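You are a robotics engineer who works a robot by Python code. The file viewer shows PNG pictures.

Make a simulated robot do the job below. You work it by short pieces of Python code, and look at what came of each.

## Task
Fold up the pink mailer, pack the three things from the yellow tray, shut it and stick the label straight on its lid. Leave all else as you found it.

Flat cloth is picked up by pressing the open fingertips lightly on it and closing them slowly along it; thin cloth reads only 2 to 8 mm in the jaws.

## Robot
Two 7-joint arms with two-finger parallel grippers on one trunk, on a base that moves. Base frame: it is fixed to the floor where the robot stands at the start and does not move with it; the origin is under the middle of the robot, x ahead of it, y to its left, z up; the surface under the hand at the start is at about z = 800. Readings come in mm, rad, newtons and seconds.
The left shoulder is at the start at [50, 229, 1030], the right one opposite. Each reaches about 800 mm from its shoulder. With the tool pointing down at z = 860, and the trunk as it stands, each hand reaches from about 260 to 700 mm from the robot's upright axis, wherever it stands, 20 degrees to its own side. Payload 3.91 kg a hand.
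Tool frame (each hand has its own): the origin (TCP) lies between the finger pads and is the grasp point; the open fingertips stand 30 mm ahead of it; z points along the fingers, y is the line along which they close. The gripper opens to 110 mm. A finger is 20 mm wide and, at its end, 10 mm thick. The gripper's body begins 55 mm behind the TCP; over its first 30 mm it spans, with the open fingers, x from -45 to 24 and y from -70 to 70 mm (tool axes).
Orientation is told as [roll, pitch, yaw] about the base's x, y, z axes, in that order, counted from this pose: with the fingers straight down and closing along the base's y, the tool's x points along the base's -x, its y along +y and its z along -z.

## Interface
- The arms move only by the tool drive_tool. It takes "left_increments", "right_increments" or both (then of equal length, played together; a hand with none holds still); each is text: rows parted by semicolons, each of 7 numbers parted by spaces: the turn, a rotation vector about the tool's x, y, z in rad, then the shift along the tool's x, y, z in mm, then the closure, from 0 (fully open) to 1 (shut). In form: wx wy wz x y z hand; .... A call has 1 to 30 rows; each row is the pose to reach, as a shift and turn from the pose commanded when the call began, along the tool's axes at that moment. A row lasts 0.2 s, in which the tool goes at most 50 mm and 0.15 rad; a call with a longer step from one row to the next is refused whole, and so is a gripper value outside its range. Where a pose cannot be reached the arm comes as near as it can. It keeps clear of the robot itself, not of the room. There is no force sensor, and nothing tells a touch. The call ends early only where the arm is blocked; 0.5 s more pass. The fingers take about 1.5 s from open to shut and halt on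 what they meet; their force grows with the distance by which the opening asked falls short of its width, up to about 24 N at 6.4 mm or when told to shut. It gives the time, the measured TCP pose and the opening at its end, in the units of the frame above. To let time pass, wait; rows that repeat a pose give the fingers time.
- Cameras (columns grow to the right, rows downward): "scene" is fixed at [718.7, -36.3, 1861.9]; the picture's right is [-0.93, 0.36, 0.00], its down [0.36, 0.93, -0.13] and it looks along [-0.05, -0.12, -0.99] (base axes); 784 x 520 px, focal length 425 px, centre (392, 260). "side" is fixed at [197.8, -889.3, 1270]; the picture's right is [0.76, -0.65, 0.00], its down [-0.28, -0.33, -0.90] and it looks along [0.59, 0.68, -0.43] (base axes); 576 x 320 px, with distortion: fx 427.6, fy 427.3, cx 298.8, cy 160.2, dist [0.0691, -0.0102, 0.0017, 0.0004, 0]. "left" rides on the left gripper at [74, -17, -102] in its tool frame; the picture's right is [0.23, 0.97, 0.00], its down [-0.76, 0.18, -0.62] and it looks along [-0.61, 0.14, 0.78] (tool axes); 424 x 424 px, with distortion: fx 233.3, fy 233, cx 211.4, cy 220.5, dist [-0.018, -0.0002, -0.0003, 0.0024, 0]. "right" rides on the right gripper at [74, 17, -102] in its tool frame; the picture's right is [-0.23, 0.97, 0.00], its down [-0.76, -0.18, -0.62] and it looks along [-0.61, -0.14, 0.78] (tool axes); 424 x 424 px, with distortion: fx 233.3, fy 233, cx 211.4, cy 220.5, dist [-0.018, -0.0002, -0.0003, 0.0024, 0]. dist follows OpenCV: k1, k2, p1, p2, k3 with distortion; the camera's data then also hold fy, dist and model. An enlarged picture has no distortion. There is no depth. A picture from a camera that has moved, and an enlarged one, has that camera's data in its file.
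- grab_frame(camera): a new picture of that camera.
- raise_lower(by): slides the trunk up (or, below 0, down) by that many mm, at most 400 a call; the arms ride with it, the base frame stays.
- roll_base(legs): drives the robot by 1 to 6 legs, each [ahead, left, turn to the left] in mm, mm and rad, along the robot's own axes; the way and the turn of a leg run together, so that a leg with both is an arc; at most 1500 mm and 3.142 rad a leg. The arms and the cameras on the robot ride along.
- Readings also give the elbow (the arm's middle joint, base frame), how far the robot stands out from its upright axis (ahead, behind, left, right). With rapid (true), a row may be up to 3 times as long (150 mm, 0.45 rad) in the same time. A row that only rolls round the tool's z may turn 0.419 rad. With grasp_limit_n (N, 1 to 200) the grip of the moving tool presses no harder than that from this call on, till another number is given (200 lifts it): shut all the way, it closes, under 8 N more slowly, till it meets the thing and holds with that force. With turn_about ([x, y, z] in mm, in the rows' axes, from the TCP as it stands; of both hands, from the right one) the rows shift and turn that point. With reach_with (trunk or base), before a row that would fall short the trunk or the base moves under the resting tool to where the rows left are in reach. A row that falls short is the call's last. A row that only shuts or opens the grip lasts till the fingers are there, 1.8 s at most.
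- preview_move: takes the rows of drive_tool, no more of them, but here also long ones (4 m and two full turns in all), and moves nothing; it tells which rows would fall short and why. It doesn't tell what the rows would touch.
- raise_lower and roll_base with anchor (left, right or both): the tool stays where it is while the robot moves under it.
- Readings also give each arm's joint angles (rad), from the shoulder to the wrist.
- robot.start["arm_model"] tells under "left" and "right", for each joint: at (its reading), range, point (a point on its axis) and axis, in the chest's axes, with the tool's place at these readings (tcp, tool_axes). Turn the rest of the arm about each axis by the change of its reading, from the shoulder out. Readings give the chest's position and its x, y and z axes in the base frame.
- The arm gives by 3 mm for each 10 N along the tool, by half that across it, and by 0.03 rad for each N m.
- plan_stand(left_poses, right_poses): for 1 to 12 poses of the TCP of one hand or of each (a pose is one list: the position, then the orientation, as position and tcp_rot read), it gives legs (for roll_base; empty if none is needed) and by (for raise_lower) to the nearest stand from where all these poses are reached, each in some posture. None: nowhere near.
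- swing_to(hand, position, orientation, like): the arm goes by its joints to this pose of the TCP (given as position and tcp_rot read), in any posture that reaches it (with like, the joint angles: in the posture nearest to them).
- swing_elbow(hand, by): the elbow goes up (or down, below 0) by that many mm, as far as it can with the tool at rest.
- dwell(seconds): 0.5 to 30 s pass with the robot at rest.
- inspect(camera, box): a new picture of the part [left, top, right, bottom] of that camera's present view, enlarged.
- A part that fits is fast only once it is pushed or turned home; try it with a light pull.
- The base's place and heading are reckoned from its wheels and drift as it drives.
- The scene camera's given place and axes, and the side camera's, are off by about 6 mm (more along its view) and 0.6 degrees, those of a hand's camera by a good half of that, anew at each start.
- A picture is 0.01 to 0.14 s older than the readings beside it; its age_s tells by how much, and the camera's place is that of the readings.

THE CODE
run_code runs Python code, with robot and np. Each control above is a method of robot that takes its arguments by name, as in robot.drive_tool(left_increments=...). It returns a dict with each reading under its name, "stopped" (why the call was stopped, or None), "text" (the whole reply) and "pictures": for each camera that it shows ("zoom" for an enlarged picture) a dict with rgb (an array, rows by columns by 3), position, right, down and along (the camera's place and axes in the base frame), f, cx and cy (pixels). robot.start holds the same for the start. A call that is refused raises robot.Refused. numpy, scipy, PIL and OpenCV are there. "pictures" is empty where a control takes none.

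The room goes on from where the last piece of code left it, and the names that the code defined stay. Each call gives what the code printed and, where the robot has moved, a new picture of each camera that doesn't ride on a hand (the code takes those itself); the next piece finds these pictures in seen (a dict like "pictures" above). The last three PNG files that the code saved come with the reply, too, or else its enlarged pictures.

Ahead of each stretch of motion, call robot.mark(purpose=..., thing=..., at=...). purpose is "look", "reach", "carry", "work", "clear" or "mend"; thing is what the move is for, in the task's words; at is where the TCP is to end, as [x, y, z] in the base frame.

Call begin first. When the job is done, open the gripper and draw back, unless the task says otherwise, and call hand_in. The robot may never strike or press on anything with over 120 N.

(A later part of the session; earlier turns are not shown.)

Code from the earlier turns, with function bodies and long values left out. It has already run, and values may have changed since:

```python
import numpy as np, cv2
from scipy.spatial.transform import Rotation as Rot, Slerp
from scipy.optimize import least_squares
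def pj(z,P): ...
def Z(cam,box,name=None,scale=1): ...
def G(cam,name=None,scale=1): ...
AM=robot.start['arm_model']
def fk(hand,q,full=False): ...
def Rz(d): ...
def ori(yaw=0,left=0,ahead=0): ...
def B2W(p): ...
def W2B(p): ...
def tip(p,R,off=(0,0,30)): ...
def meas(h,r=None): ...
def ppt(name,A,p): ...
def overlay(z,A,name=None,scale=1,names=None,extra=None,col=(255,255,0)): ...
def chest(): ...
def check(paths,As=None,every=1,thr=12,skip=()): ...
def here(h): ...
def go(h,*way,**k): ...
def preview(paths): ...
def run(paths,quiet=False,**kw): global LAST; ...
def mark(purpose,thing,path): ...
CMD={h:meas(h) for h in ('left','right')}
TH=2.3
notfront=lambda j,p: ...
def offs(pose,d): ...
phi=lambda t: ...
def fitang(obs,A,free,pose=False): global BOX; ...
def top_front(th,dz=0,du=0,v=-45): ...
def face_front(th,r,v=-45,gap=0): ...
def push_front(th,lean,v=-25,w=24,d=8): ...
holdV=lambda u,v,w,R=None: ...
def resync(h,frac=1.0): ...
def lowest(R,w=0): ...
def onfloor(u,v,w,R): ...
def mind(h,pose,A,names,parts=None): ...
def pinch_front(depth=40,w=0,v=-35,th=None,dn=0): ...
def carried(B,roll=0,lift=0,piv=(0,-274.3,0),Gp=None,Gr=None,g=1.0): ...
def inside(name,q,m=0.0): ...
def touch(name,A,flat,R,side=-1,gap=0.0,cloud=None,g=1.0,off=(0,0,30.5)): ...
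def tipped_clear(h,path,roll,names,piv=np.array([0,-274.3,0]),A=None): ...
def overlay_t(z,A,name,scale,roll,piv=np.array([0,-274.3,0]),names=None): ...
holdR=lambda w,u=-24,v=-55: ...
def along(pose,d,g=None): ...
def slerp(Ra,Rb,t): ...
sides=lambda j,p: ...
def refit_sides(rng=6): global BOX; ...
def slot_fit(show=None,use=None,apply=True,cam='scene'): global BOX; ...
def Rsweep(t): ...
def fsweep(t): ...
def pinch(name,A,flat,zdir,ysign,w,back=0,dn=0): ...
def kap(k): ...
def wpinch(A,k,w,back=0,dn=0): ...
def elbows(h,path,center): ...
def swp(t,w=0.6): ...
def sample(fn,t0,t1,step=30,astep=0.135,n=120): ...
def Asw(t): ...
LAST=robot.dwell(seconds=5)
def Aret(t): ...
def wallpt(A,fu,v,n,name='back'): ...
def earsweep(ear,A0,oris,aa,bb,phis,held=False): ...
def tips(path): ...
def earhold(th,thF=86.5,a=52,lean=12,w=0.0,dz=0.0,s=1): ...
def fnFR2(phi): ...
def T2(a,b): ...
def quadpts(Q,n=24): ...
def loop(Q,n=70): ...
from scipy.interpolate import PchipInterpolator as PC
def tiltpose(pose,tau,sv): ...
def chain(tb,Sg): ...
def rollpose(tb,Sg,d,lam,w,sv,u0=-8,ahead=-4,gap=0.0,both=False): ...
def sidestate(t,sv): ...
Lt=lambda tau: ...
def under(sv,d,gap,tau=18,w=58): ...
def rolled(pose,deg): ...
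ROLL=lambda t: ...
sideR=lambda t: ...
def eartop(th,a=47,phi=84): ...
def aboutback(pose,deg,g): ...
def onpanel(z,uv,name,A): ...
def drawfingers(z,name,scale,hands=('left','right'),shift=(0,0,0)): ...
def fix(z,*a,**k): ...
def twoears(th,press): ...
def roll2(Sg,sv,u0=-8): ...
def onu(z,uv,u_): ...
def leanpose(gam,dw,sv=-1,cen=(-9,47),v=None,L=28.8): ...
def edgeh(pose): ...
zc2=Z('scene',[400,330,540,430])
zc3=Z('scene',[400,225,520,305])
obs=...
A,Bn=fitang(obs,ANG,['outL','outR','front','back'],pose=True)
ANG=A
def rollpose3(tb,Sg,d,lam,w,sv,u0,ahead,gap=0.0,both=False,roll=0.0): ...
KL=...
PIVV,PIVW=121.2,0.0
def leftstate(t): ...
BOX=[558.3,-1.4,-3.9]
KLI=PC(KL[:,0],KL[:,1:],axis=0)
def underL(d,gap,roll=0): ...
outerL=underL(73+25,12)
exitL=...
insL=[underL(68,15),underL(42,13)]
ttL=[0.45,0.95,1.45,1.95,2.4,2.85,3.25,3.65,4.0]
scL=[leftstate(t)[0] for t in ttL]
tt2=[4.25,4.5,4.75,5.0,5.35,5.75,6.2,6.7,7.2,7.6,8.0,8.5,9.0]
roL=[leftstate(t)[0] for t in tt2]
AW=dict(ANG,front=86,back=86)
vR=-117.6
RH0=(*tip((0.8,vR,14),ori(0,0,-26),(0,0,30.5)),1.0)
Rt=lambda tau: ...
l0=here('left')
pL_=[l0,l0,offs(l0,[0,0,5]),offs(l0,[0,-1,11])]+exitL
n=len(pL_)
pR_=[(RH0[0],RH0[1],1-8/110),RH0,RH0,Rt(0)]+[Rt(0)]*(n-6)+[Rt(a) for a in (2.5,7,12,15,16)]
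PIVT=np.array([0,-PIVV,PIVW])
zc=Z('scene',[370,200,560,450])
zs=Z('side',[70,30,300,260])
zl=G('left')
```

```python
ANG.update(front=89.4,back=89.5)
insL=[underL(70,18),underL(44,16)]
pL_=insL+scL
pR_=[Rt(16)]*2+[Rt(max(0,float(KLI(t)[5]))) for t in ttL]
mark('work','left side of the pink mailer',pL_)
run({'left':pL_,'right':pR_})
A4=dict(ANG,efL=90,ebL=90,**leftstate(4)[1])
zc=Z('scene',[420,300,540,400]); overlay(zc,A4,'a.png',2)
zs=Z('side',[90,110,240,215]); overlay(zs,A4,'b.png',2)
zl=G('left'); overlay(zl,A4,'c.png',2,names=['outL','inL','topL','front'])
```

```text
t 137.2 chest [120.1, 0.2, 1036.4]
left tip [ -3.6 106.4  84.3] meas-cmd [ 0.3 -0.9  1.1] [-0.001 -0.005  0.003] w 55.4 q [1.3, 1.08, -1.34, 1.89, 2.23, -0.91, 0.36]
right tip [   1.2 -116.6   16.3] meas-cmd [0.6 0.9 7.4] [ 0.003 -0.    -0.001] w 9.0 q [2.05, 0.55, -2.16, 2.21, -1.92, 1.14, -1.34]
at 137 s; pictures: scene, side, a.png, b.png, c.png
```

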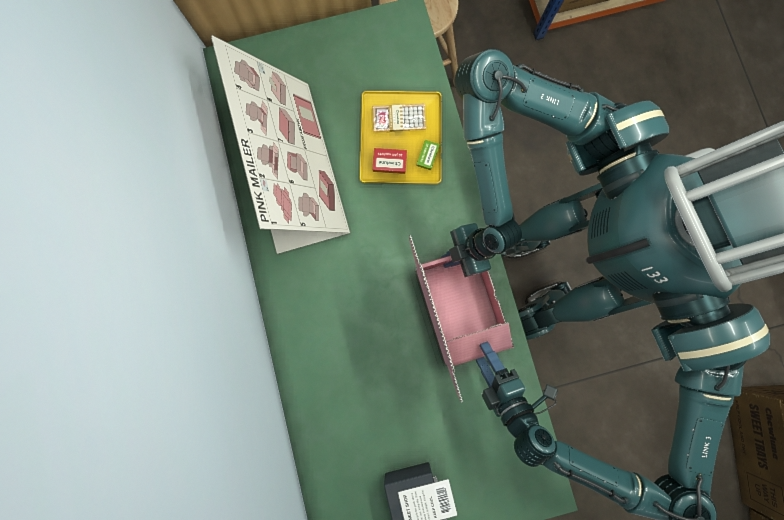

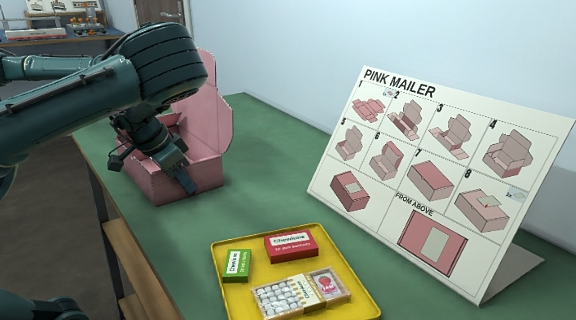

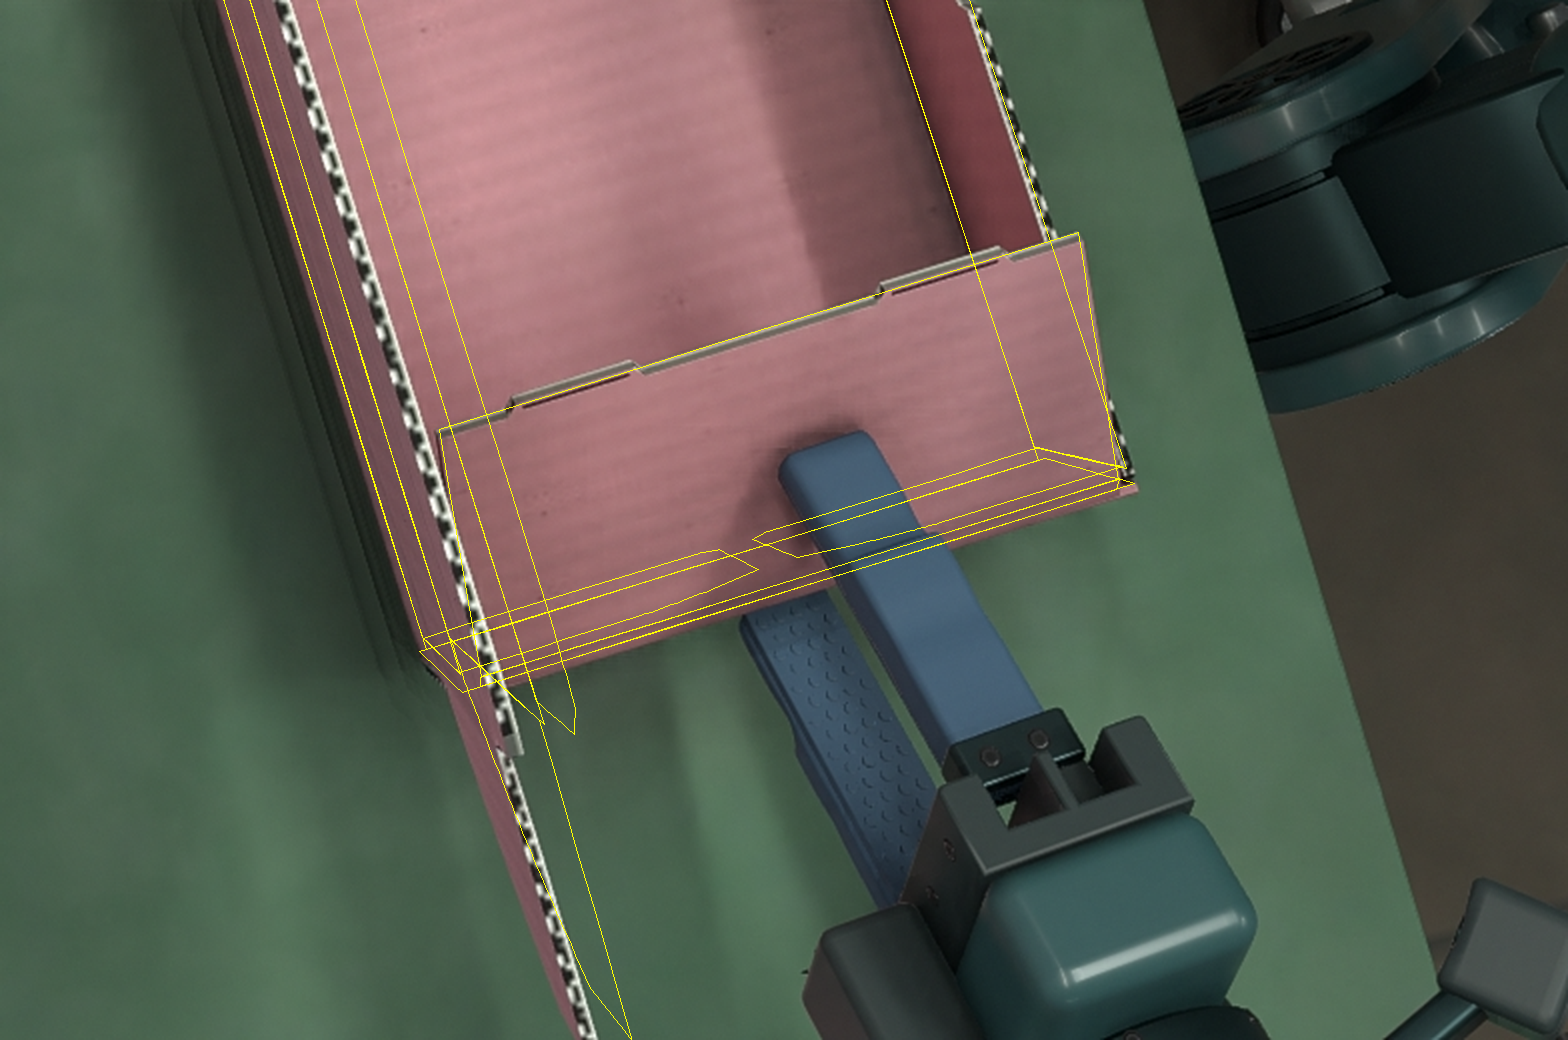

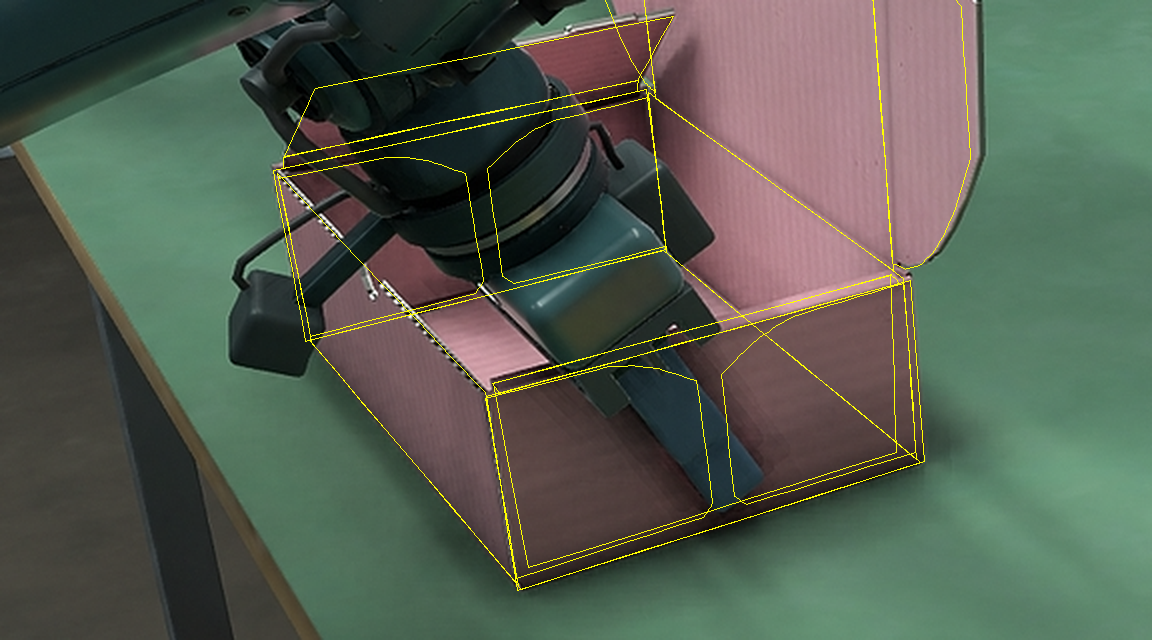

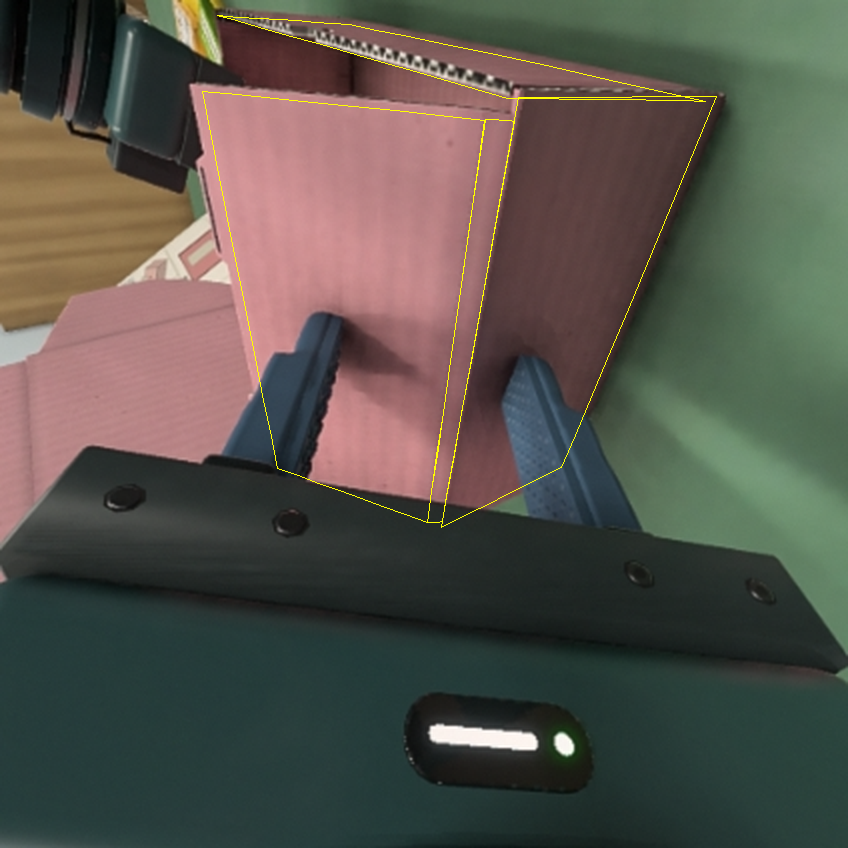

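```python
ANG.update(lid=-2.7,efL=90,ebL=90)
dvL=[0,1.3,0]
tt2=[4.25,4.5,4.75,5.0,5.35,5.75,6.2,6.7,7.2,7.6,8.0,8.4]
pL_=[offs(leftstate(t)[0],dvL) for t in tt2]; fin=offs(leftstate(9)[0],[0,0.3,0])
pL_+=[fin,(fin[0],fin[1],1-4/110),(fin[0],fin[1],1.0),(fin[0],fin[1],1.0)]
mark('work','left side of the pink mailer',pL_)
run({'left':pL_})
print('edge',edgeh(meas('left')))
zl=G('left','a.png',2)
z5=Z('left',[160,170,300,290],'b.png',2)
zc=Z('scene',[440,335,490,370],'c.png',1.5)
```

```text
t 140.5 chest [119.4, -0.9, 1035.1]
left tip [  9.7 109.9  35.5] meas-cmd [ 1.1 -6.7 16.7] [-0.021 -0.026 -0.004] w 23.1 q [1.7, 0.7, -1.74, 2.16, 1.13, -1.35, 1.47]
right tip [   1.3 -117.    16.3] meas-cmd [0.7 0.5 7.4] [ 0.004 -0.001 -0.002] w 9.0 q [2.05, 0.55, -2.16, 2.21, -1.92, 1.13, -1.34]
edge [-50.9 111.4  99.7]
at 141 s; pictures: scene, side, a.png, b.png, c.png
```

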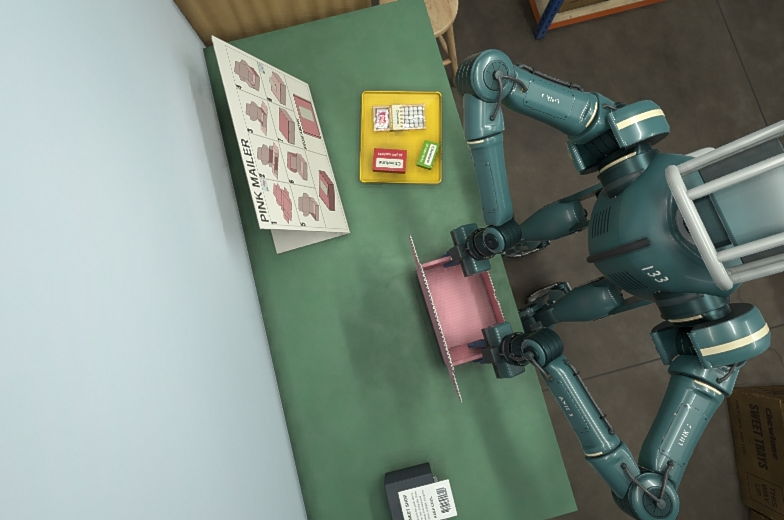

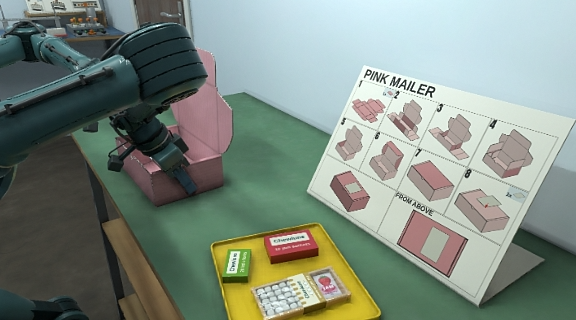

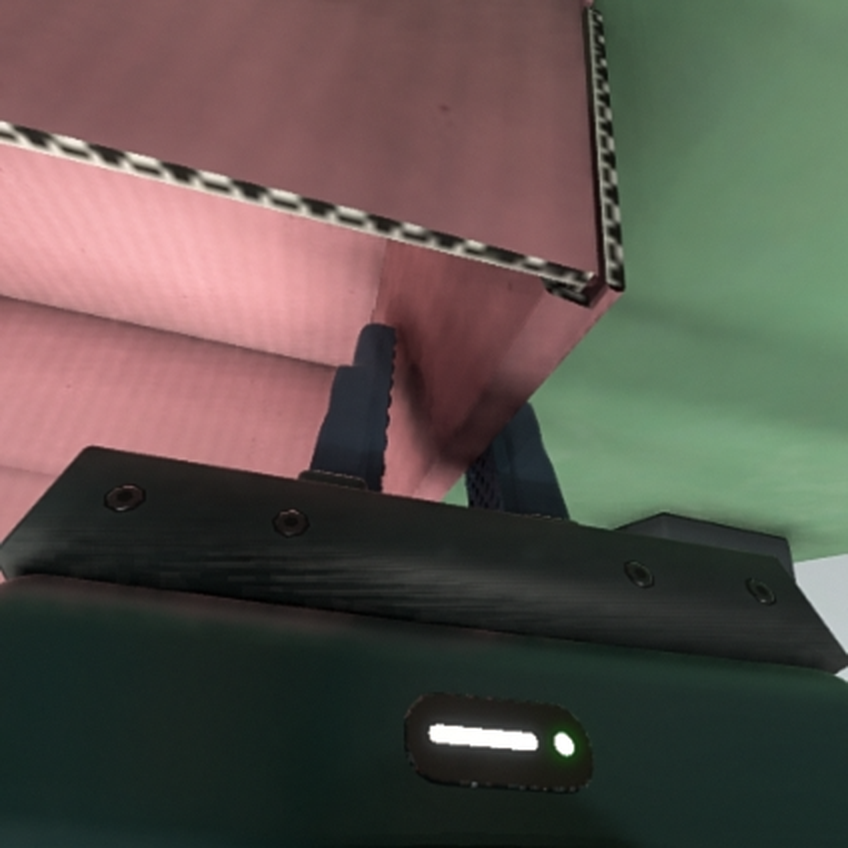

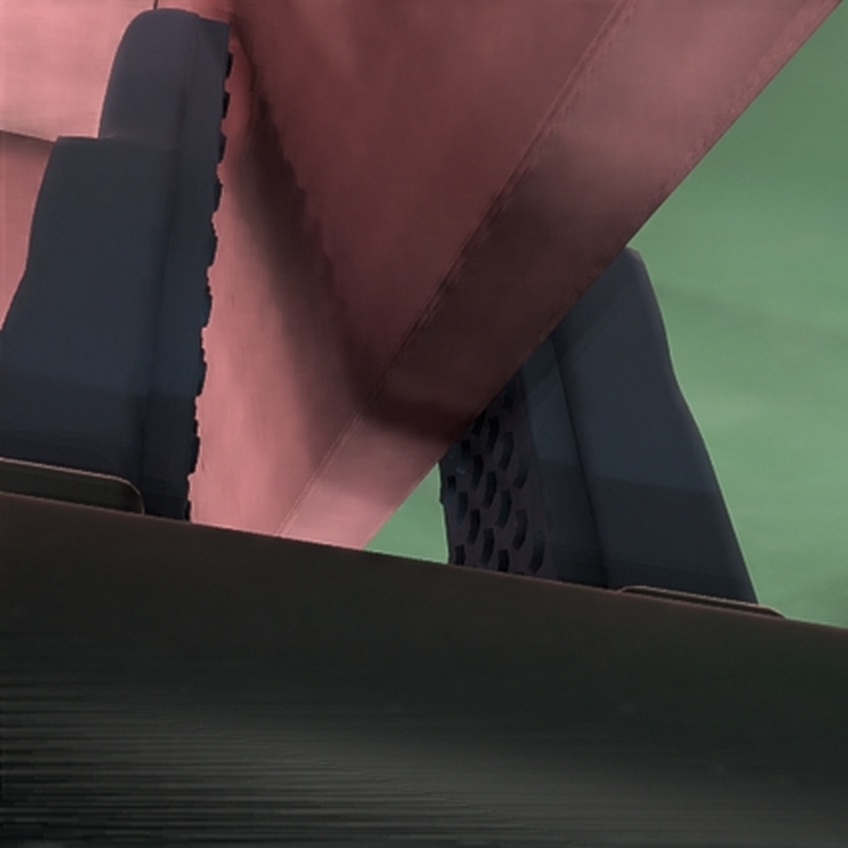

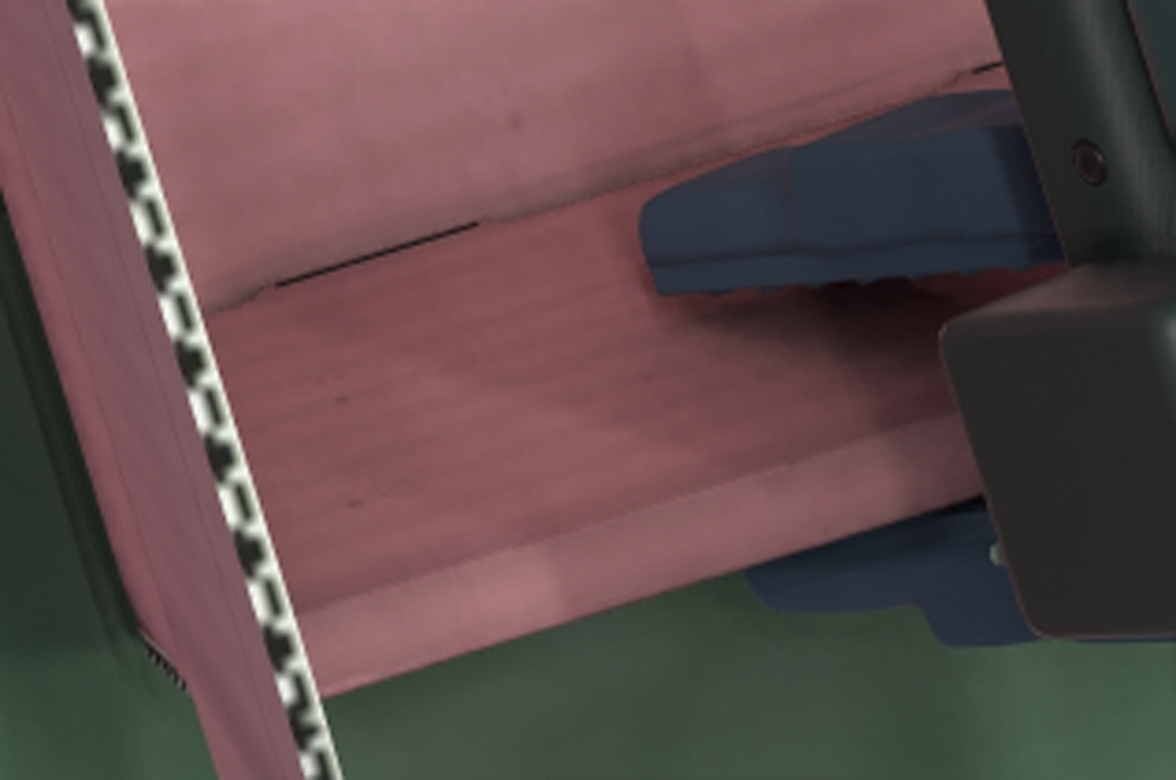

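```python
obs=[(zl,(616/2,290/2),'outL',(-77.5,194.8)),(zl,(594/2,6/2),'outL',(-77.5,120)),(zl,(597/2,279/2),'front',(-150.7,117))]
B0_=list(BOX)
def f_(x):
    global BOX
    BOX=[B0_[0]+x[0],B0_[1]+x[1],B0_[2]]; A=dict(ANG,outL=x[2])
    return np.concatenate([pj(zl,B2W(ppt(n,A,p)))[0]-np.array(uv) for z,uv,n,p in obs])
s_=least_squares(f_,[0,0,90]); print(s_.x.round(2),f_(s_.x).round(1)); BOX=B0_
A5=dict(ANG,outL=90,topL=96,inL=66)
overlay(zl,A5,'a.png',2,names=['outL','topL','inL','front'])
zc=Z('scene',[420,310,520,385]); overlay(zc,A5,'b.png',2,names=['outL','topL','inL','front','floor'])
```

```text
[ 0.55  2.31 90.23] [ 0.2 -0.9  1.7 -2.5 -1.5  3.7]
at 141 s; pictures: a.png, b.png
```

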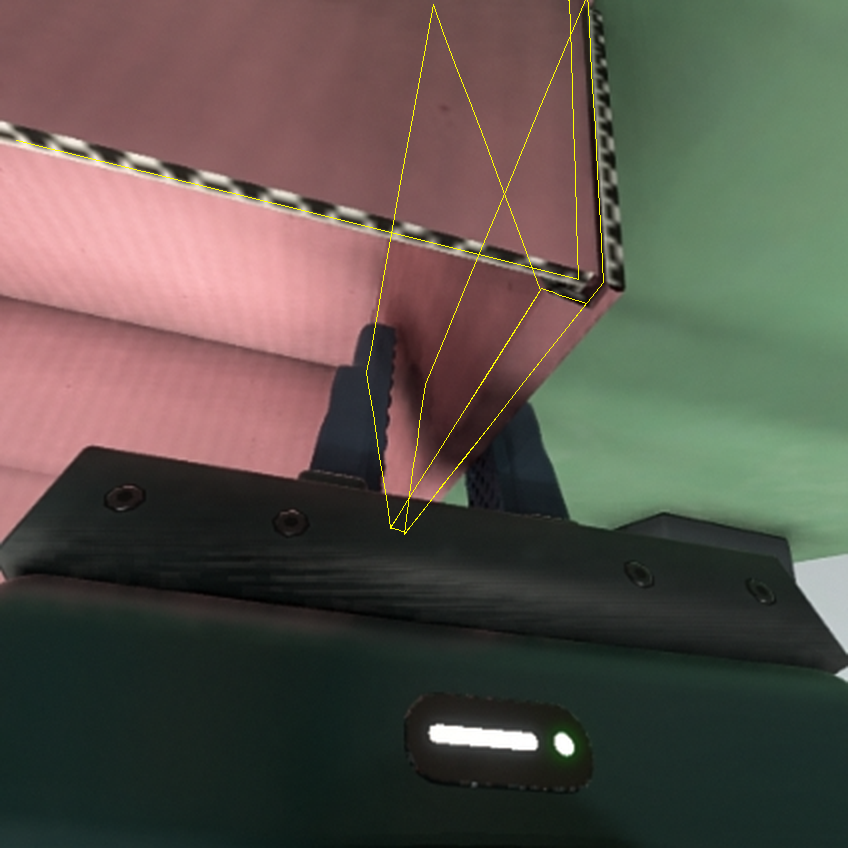

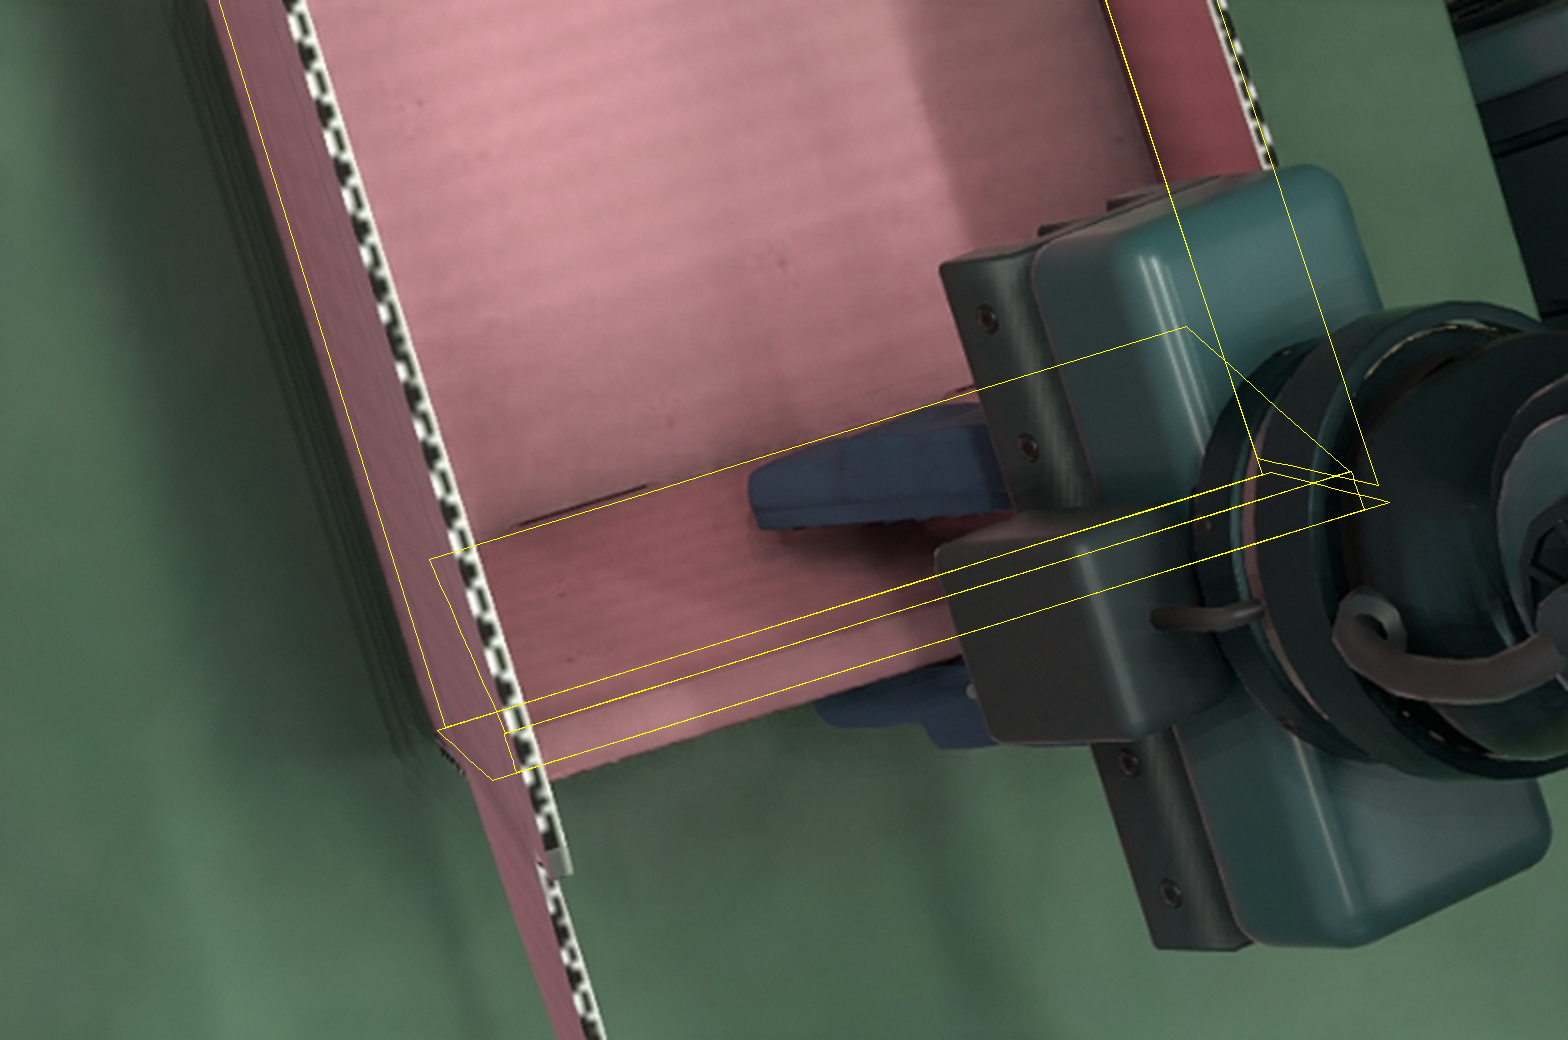

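```python
VO=122.5
def Lw(op,w,dv=0.0,g=None): return (*tip((8.5,VO-op/2+dv,w),ori(0,0,-26),(0,0,30.5)),1-op/110 if g is None else g)
pL_=[Lw(25,30,g=1-22/110),Lw(33,36),Lw(33.5,34,g=1-33/110),Lw(33.5,26,g=1-33/110),Lw(33.5,18,g=1-33/110),Lw(33.5,15,g=1-33/110),Lw(33.5,16,g=1-33/110)]
mark('mend','left side of the pink mailer',pL_)
run({'left':pL_})
zl=G('left','a.png',2)
zc=Z('scene',[440,335,490,370],'c.png',1.5)
```

```text
t 142.1 chest [120.0, -0.5, 1031.0]
left tip [  7.7 106.4  18.7] meas-cmd [-0.7  0.6  2.2] [ 0.001 -0.004  0.003] w 33.5 q [1.7, 0.65, -1.77, 2.13, 1.14, -1.36, 1.49]
right tip [   1.3 -117.    16.3] meas-cmd [0.7 0.6 7.4] [ 0.001 -0.    -0.003] w 9.0 q [2.06, 0.55, -2.15, 2.21, -1.9, 1.14, -1.35]
at 142 s; pictures: scene, side, a.png, c.png
```

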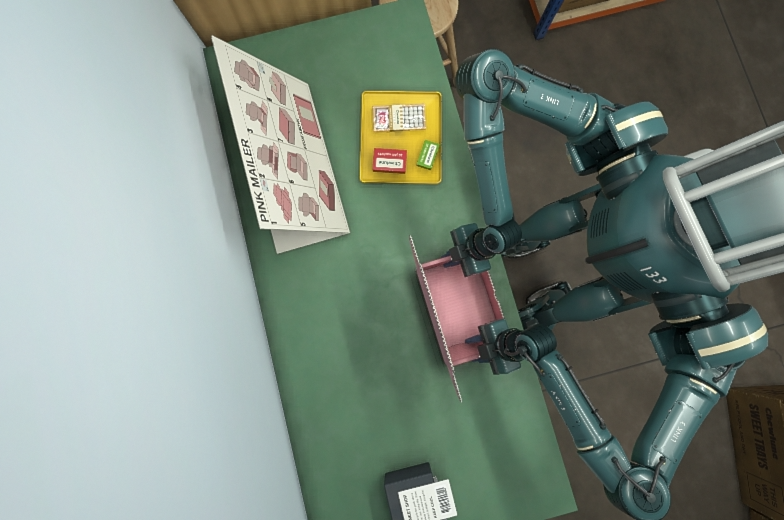

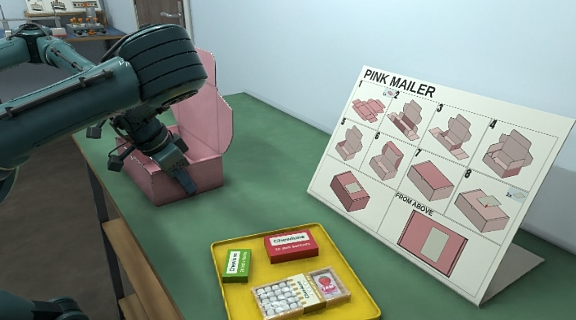

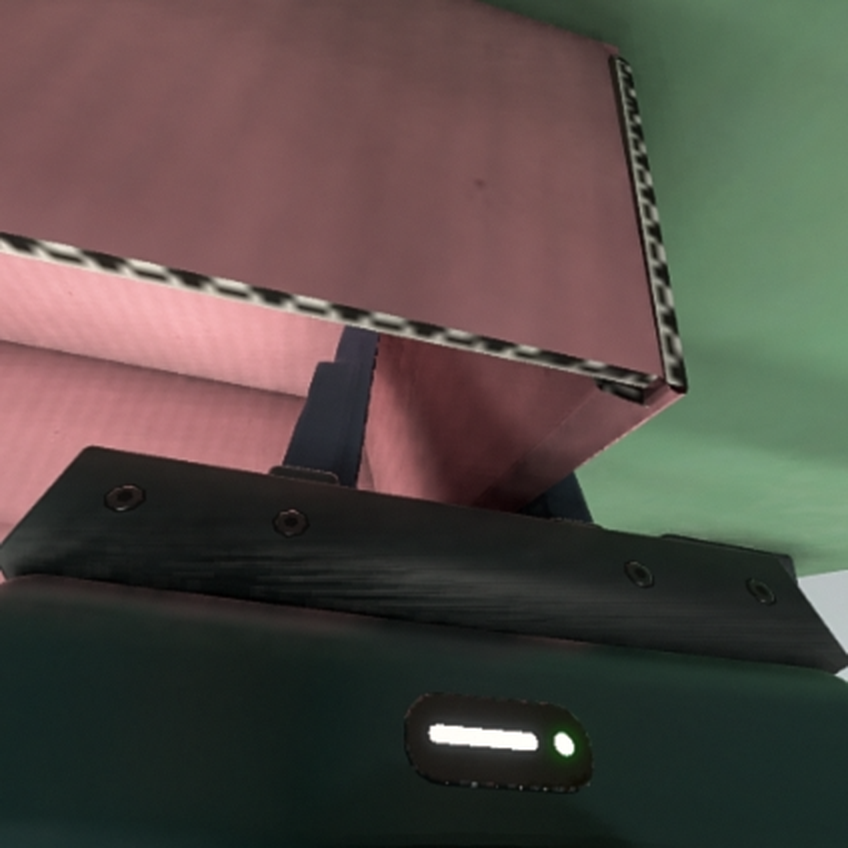

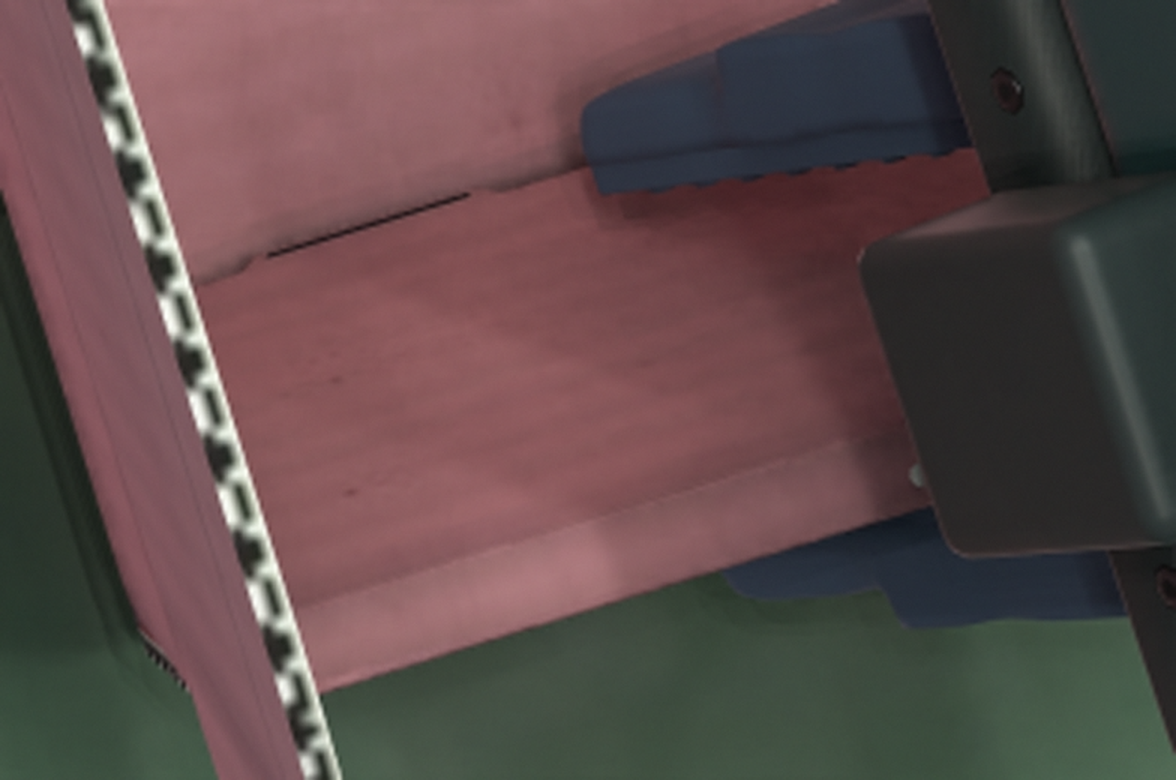

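```python
VO=122.7
pL_=[Lw(29,18.3),Lw(24,19,g=1-22/110),Lw(19,19.5,g=1-15/110),Lw(14,20,g=1-8/110),Lw(10,20,g=1-2/110),Lw(9,20,g=1.0),Lw(9,20,g=1.0)]
mark('work','left side of the pink mailer',pL_)
run({'left':pL_})
print('edge',edgeh(meas('left')))
zl=G('left','a.png',2)
zc=Z('scene',[440,335,490,370],'c.png',1.5)
```

```text
t 144.0 chest [120.0, -0.5, 1031.1]
left tip [  7.9 117.3  21.4] meas-cmd [-0.3 -1.   1. ] [0.    0.001 0.003] w 8.7 q [1.71, 0.7, -1.77, 2.15, 1.15, -1.35, 1.45]
right tip [   1.3 -116.8   16.3] meas-cmd [0.7 0.7 7.4] [ 0.003 -0.    -0.001] w 9.0 q [2.06, 0.55, -2.15, 2.22, -1.9, 1.14, -1.35]
edge [-50.8 117.1  87.3]
at 144 s; pictures: scene, side, a.png, c.png
```

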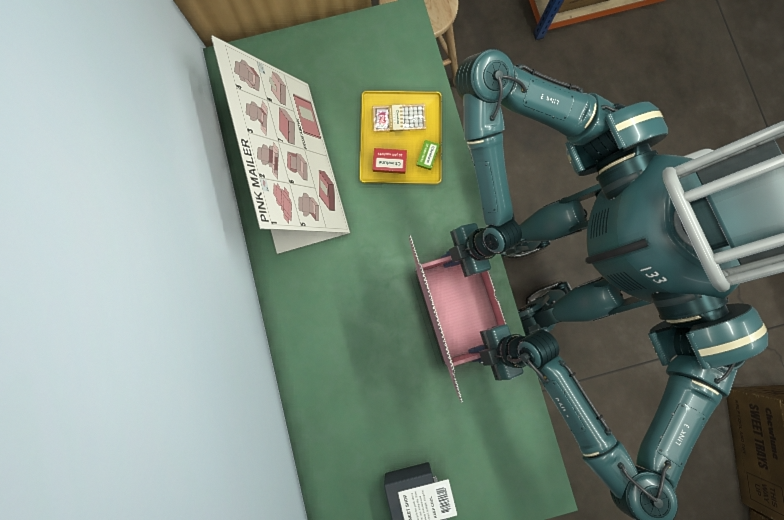

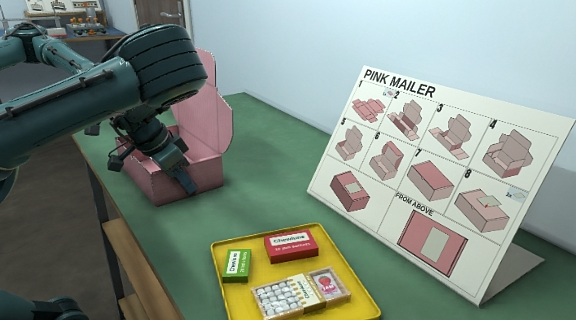

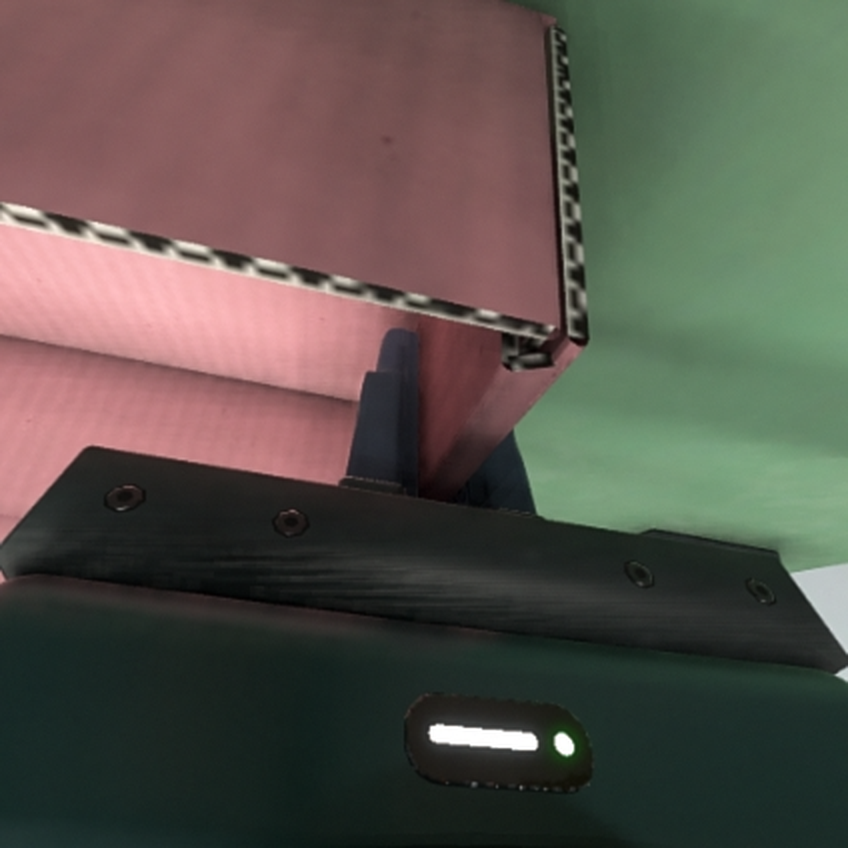

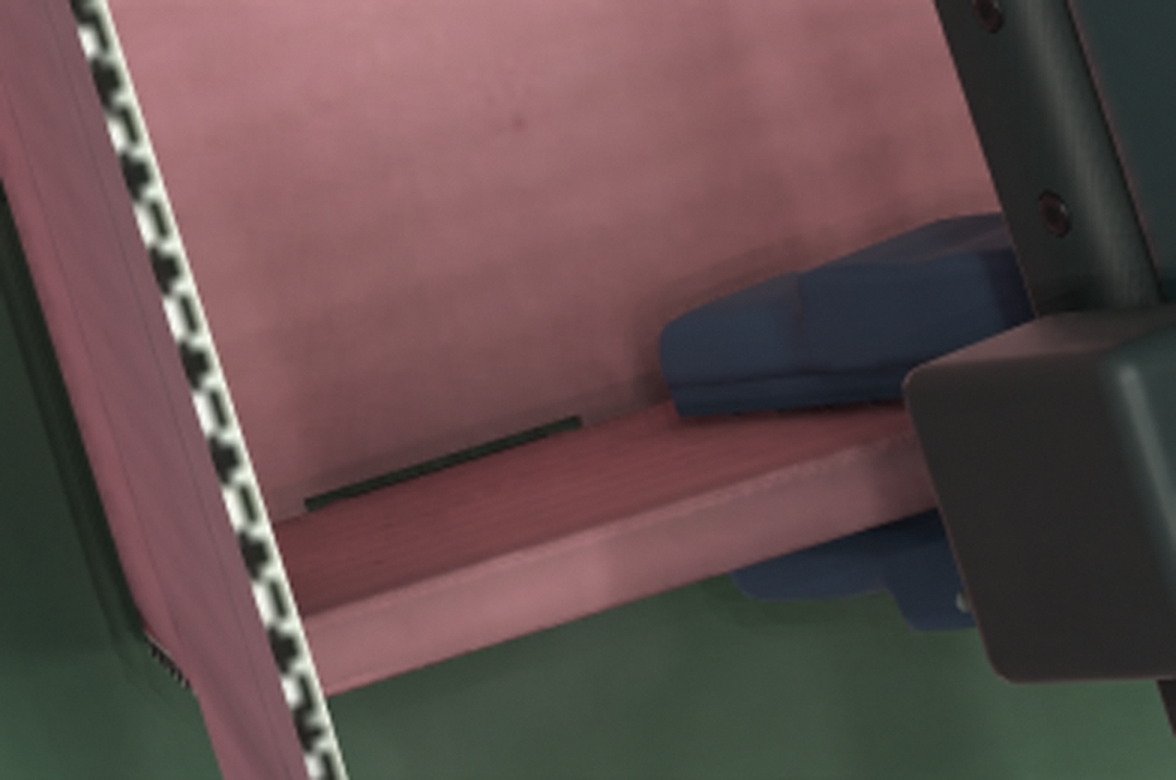

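```python
VO=122.2
pL_=[Lw(9,w_,g=1.0) for w_ in (14,8,3,-1,-1)]
mark('work','tabs of the left side of the pink mailer',pL_)
run({'left':pL_},grasp_limit_n=12)
print('edge',edgeh(meas('left')))
z5=Z('left',[220,150,330,260],'a.png',2)
zc=Z('scene',[440,335,490,370],'c.png',1.5)
```

```text
t 145.3 chest [121.0, 0.6, 1031.7]
left tip [  8.6 116.5  11.7] meas-cmd [ 0.3 -1.3 12.3] [0.003 0.002 0.002] w 9.5 q [1.68, 0.69, -1.78, 2.14, 1.12, -1.34, 1.46]
right tip [   1.3 -116.9   16.3] meas-cmd [0.7 0.6 7.4] [ 0.003 -0.    -0.001] w 9.0 q [2.05, 0.55, -2.15, 2.21, -1.9, 1.14, -1.35]
edge [-50.1 116.1  77.7]
at 145 s; pictures: scene, side, a.png, c.png
```

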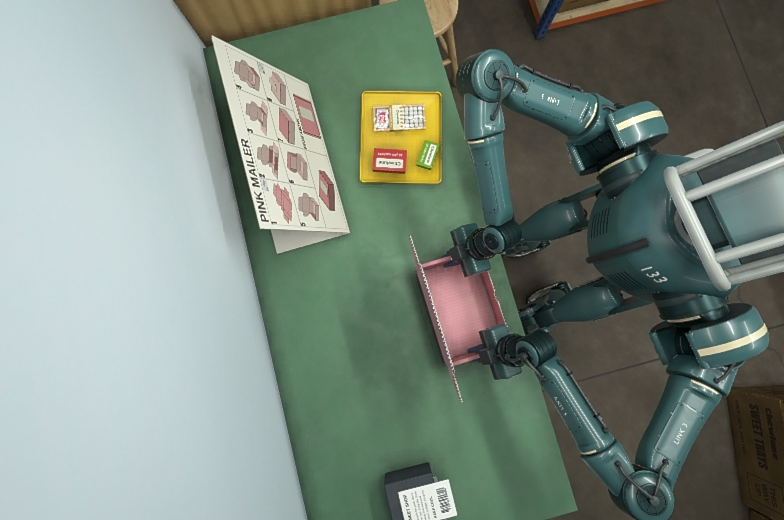

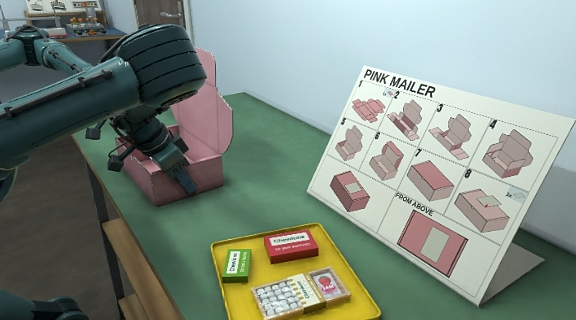

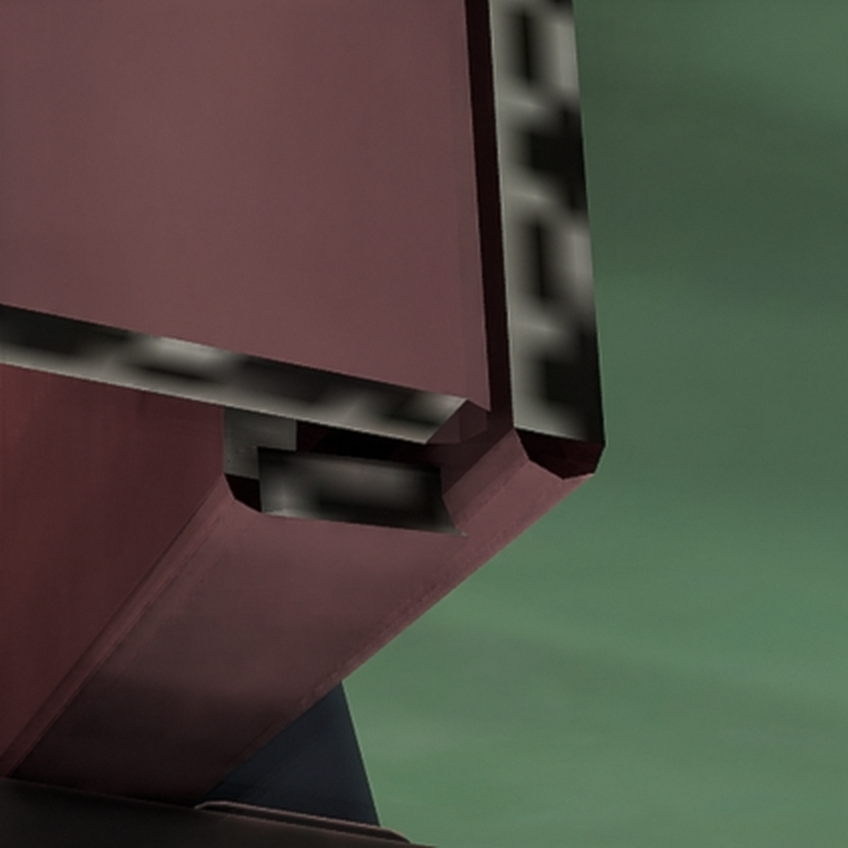

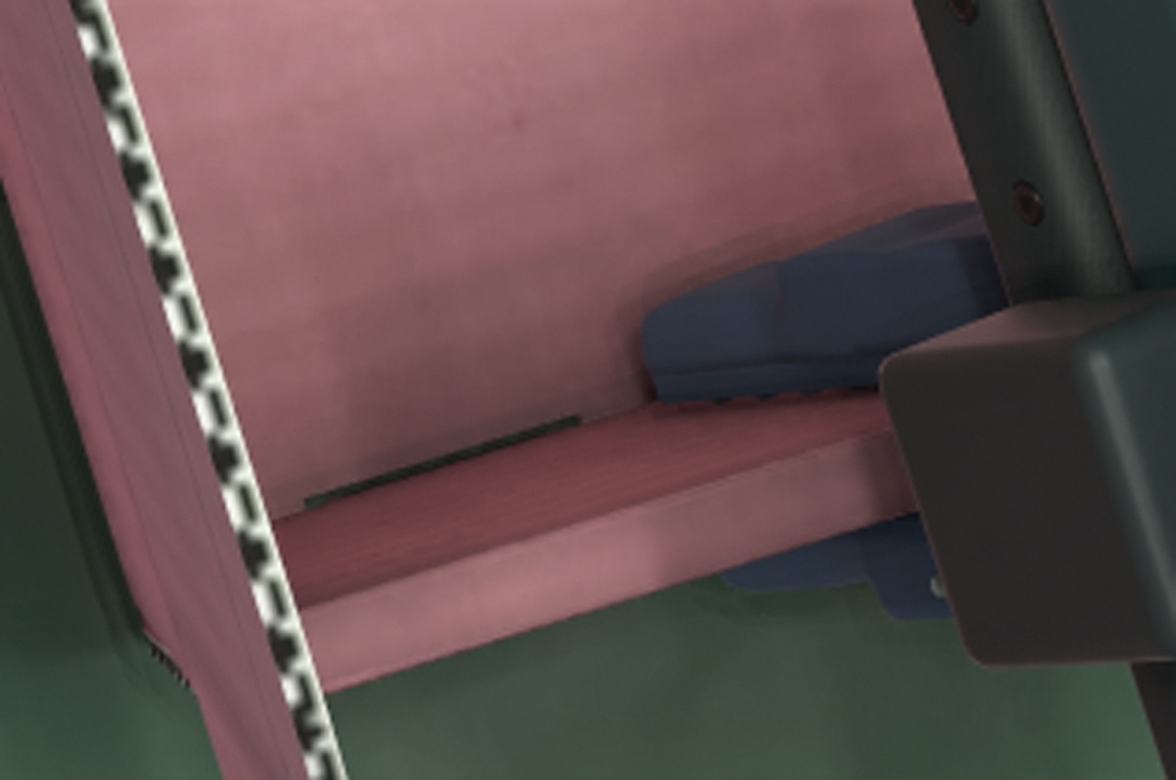

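```python
ANG.update(outL=90,topL=85,inL=95,outR=90,topR=82,inR=98,efL=90,ebL=90,efR=90,ebR=90,front=89.4,back=89.5,lid=-2.7,wingL=0.8,wingR=0,tuck=0)
for h in ('left','right'):
    print(h,[np.round(j['range'],2).tolist() for j in AM[h]['joints']] if 'joints' in AM[h] else AM[h].keys())
c,Rc=chest()
q=np.array(LAST['left_joint angles']); out=fk('left',q,True); print([np.round(x,0).tolist() if np.ndim(x)<3 else '' for x in out][:4])
```

```text
left dict_keys(['at', 'range', 'point', 'axis', 'slides', 'tcp', 'tool_axes'])
right dict_keys(['at', 'range', 'point', 'axis', 'slides', 'tcp', 'tool_axes'])
[[441.0, 116.0, -195.0], [[-1.0, 0.0, 0.0], [0.0, 1.0, -0.0], [-0.0, 0.0, -1.0]], [[50.0, 165.0, 0.0], [50.0, 229.0, 0.0], [121.0, 288.0, 8.0], [300.0, 412.0, 24.0], [332.0, 321.0, 9.0], [359.0, 121.0, -24.0], [383.0, 120.0, -74.0]], [[0.0, -1.0, 0.0], [-0.0, 0.0, 1.0], [-1.0, -1.0, -0.0], [-0.0, 0.0, -1.0], [-0.0, 1.0, 0.0], [-1.0, -0.0, -0.0], [-0.0, 0.0, 1.0]]]
at 145 s; pictures: none, as the robot has not moved
```

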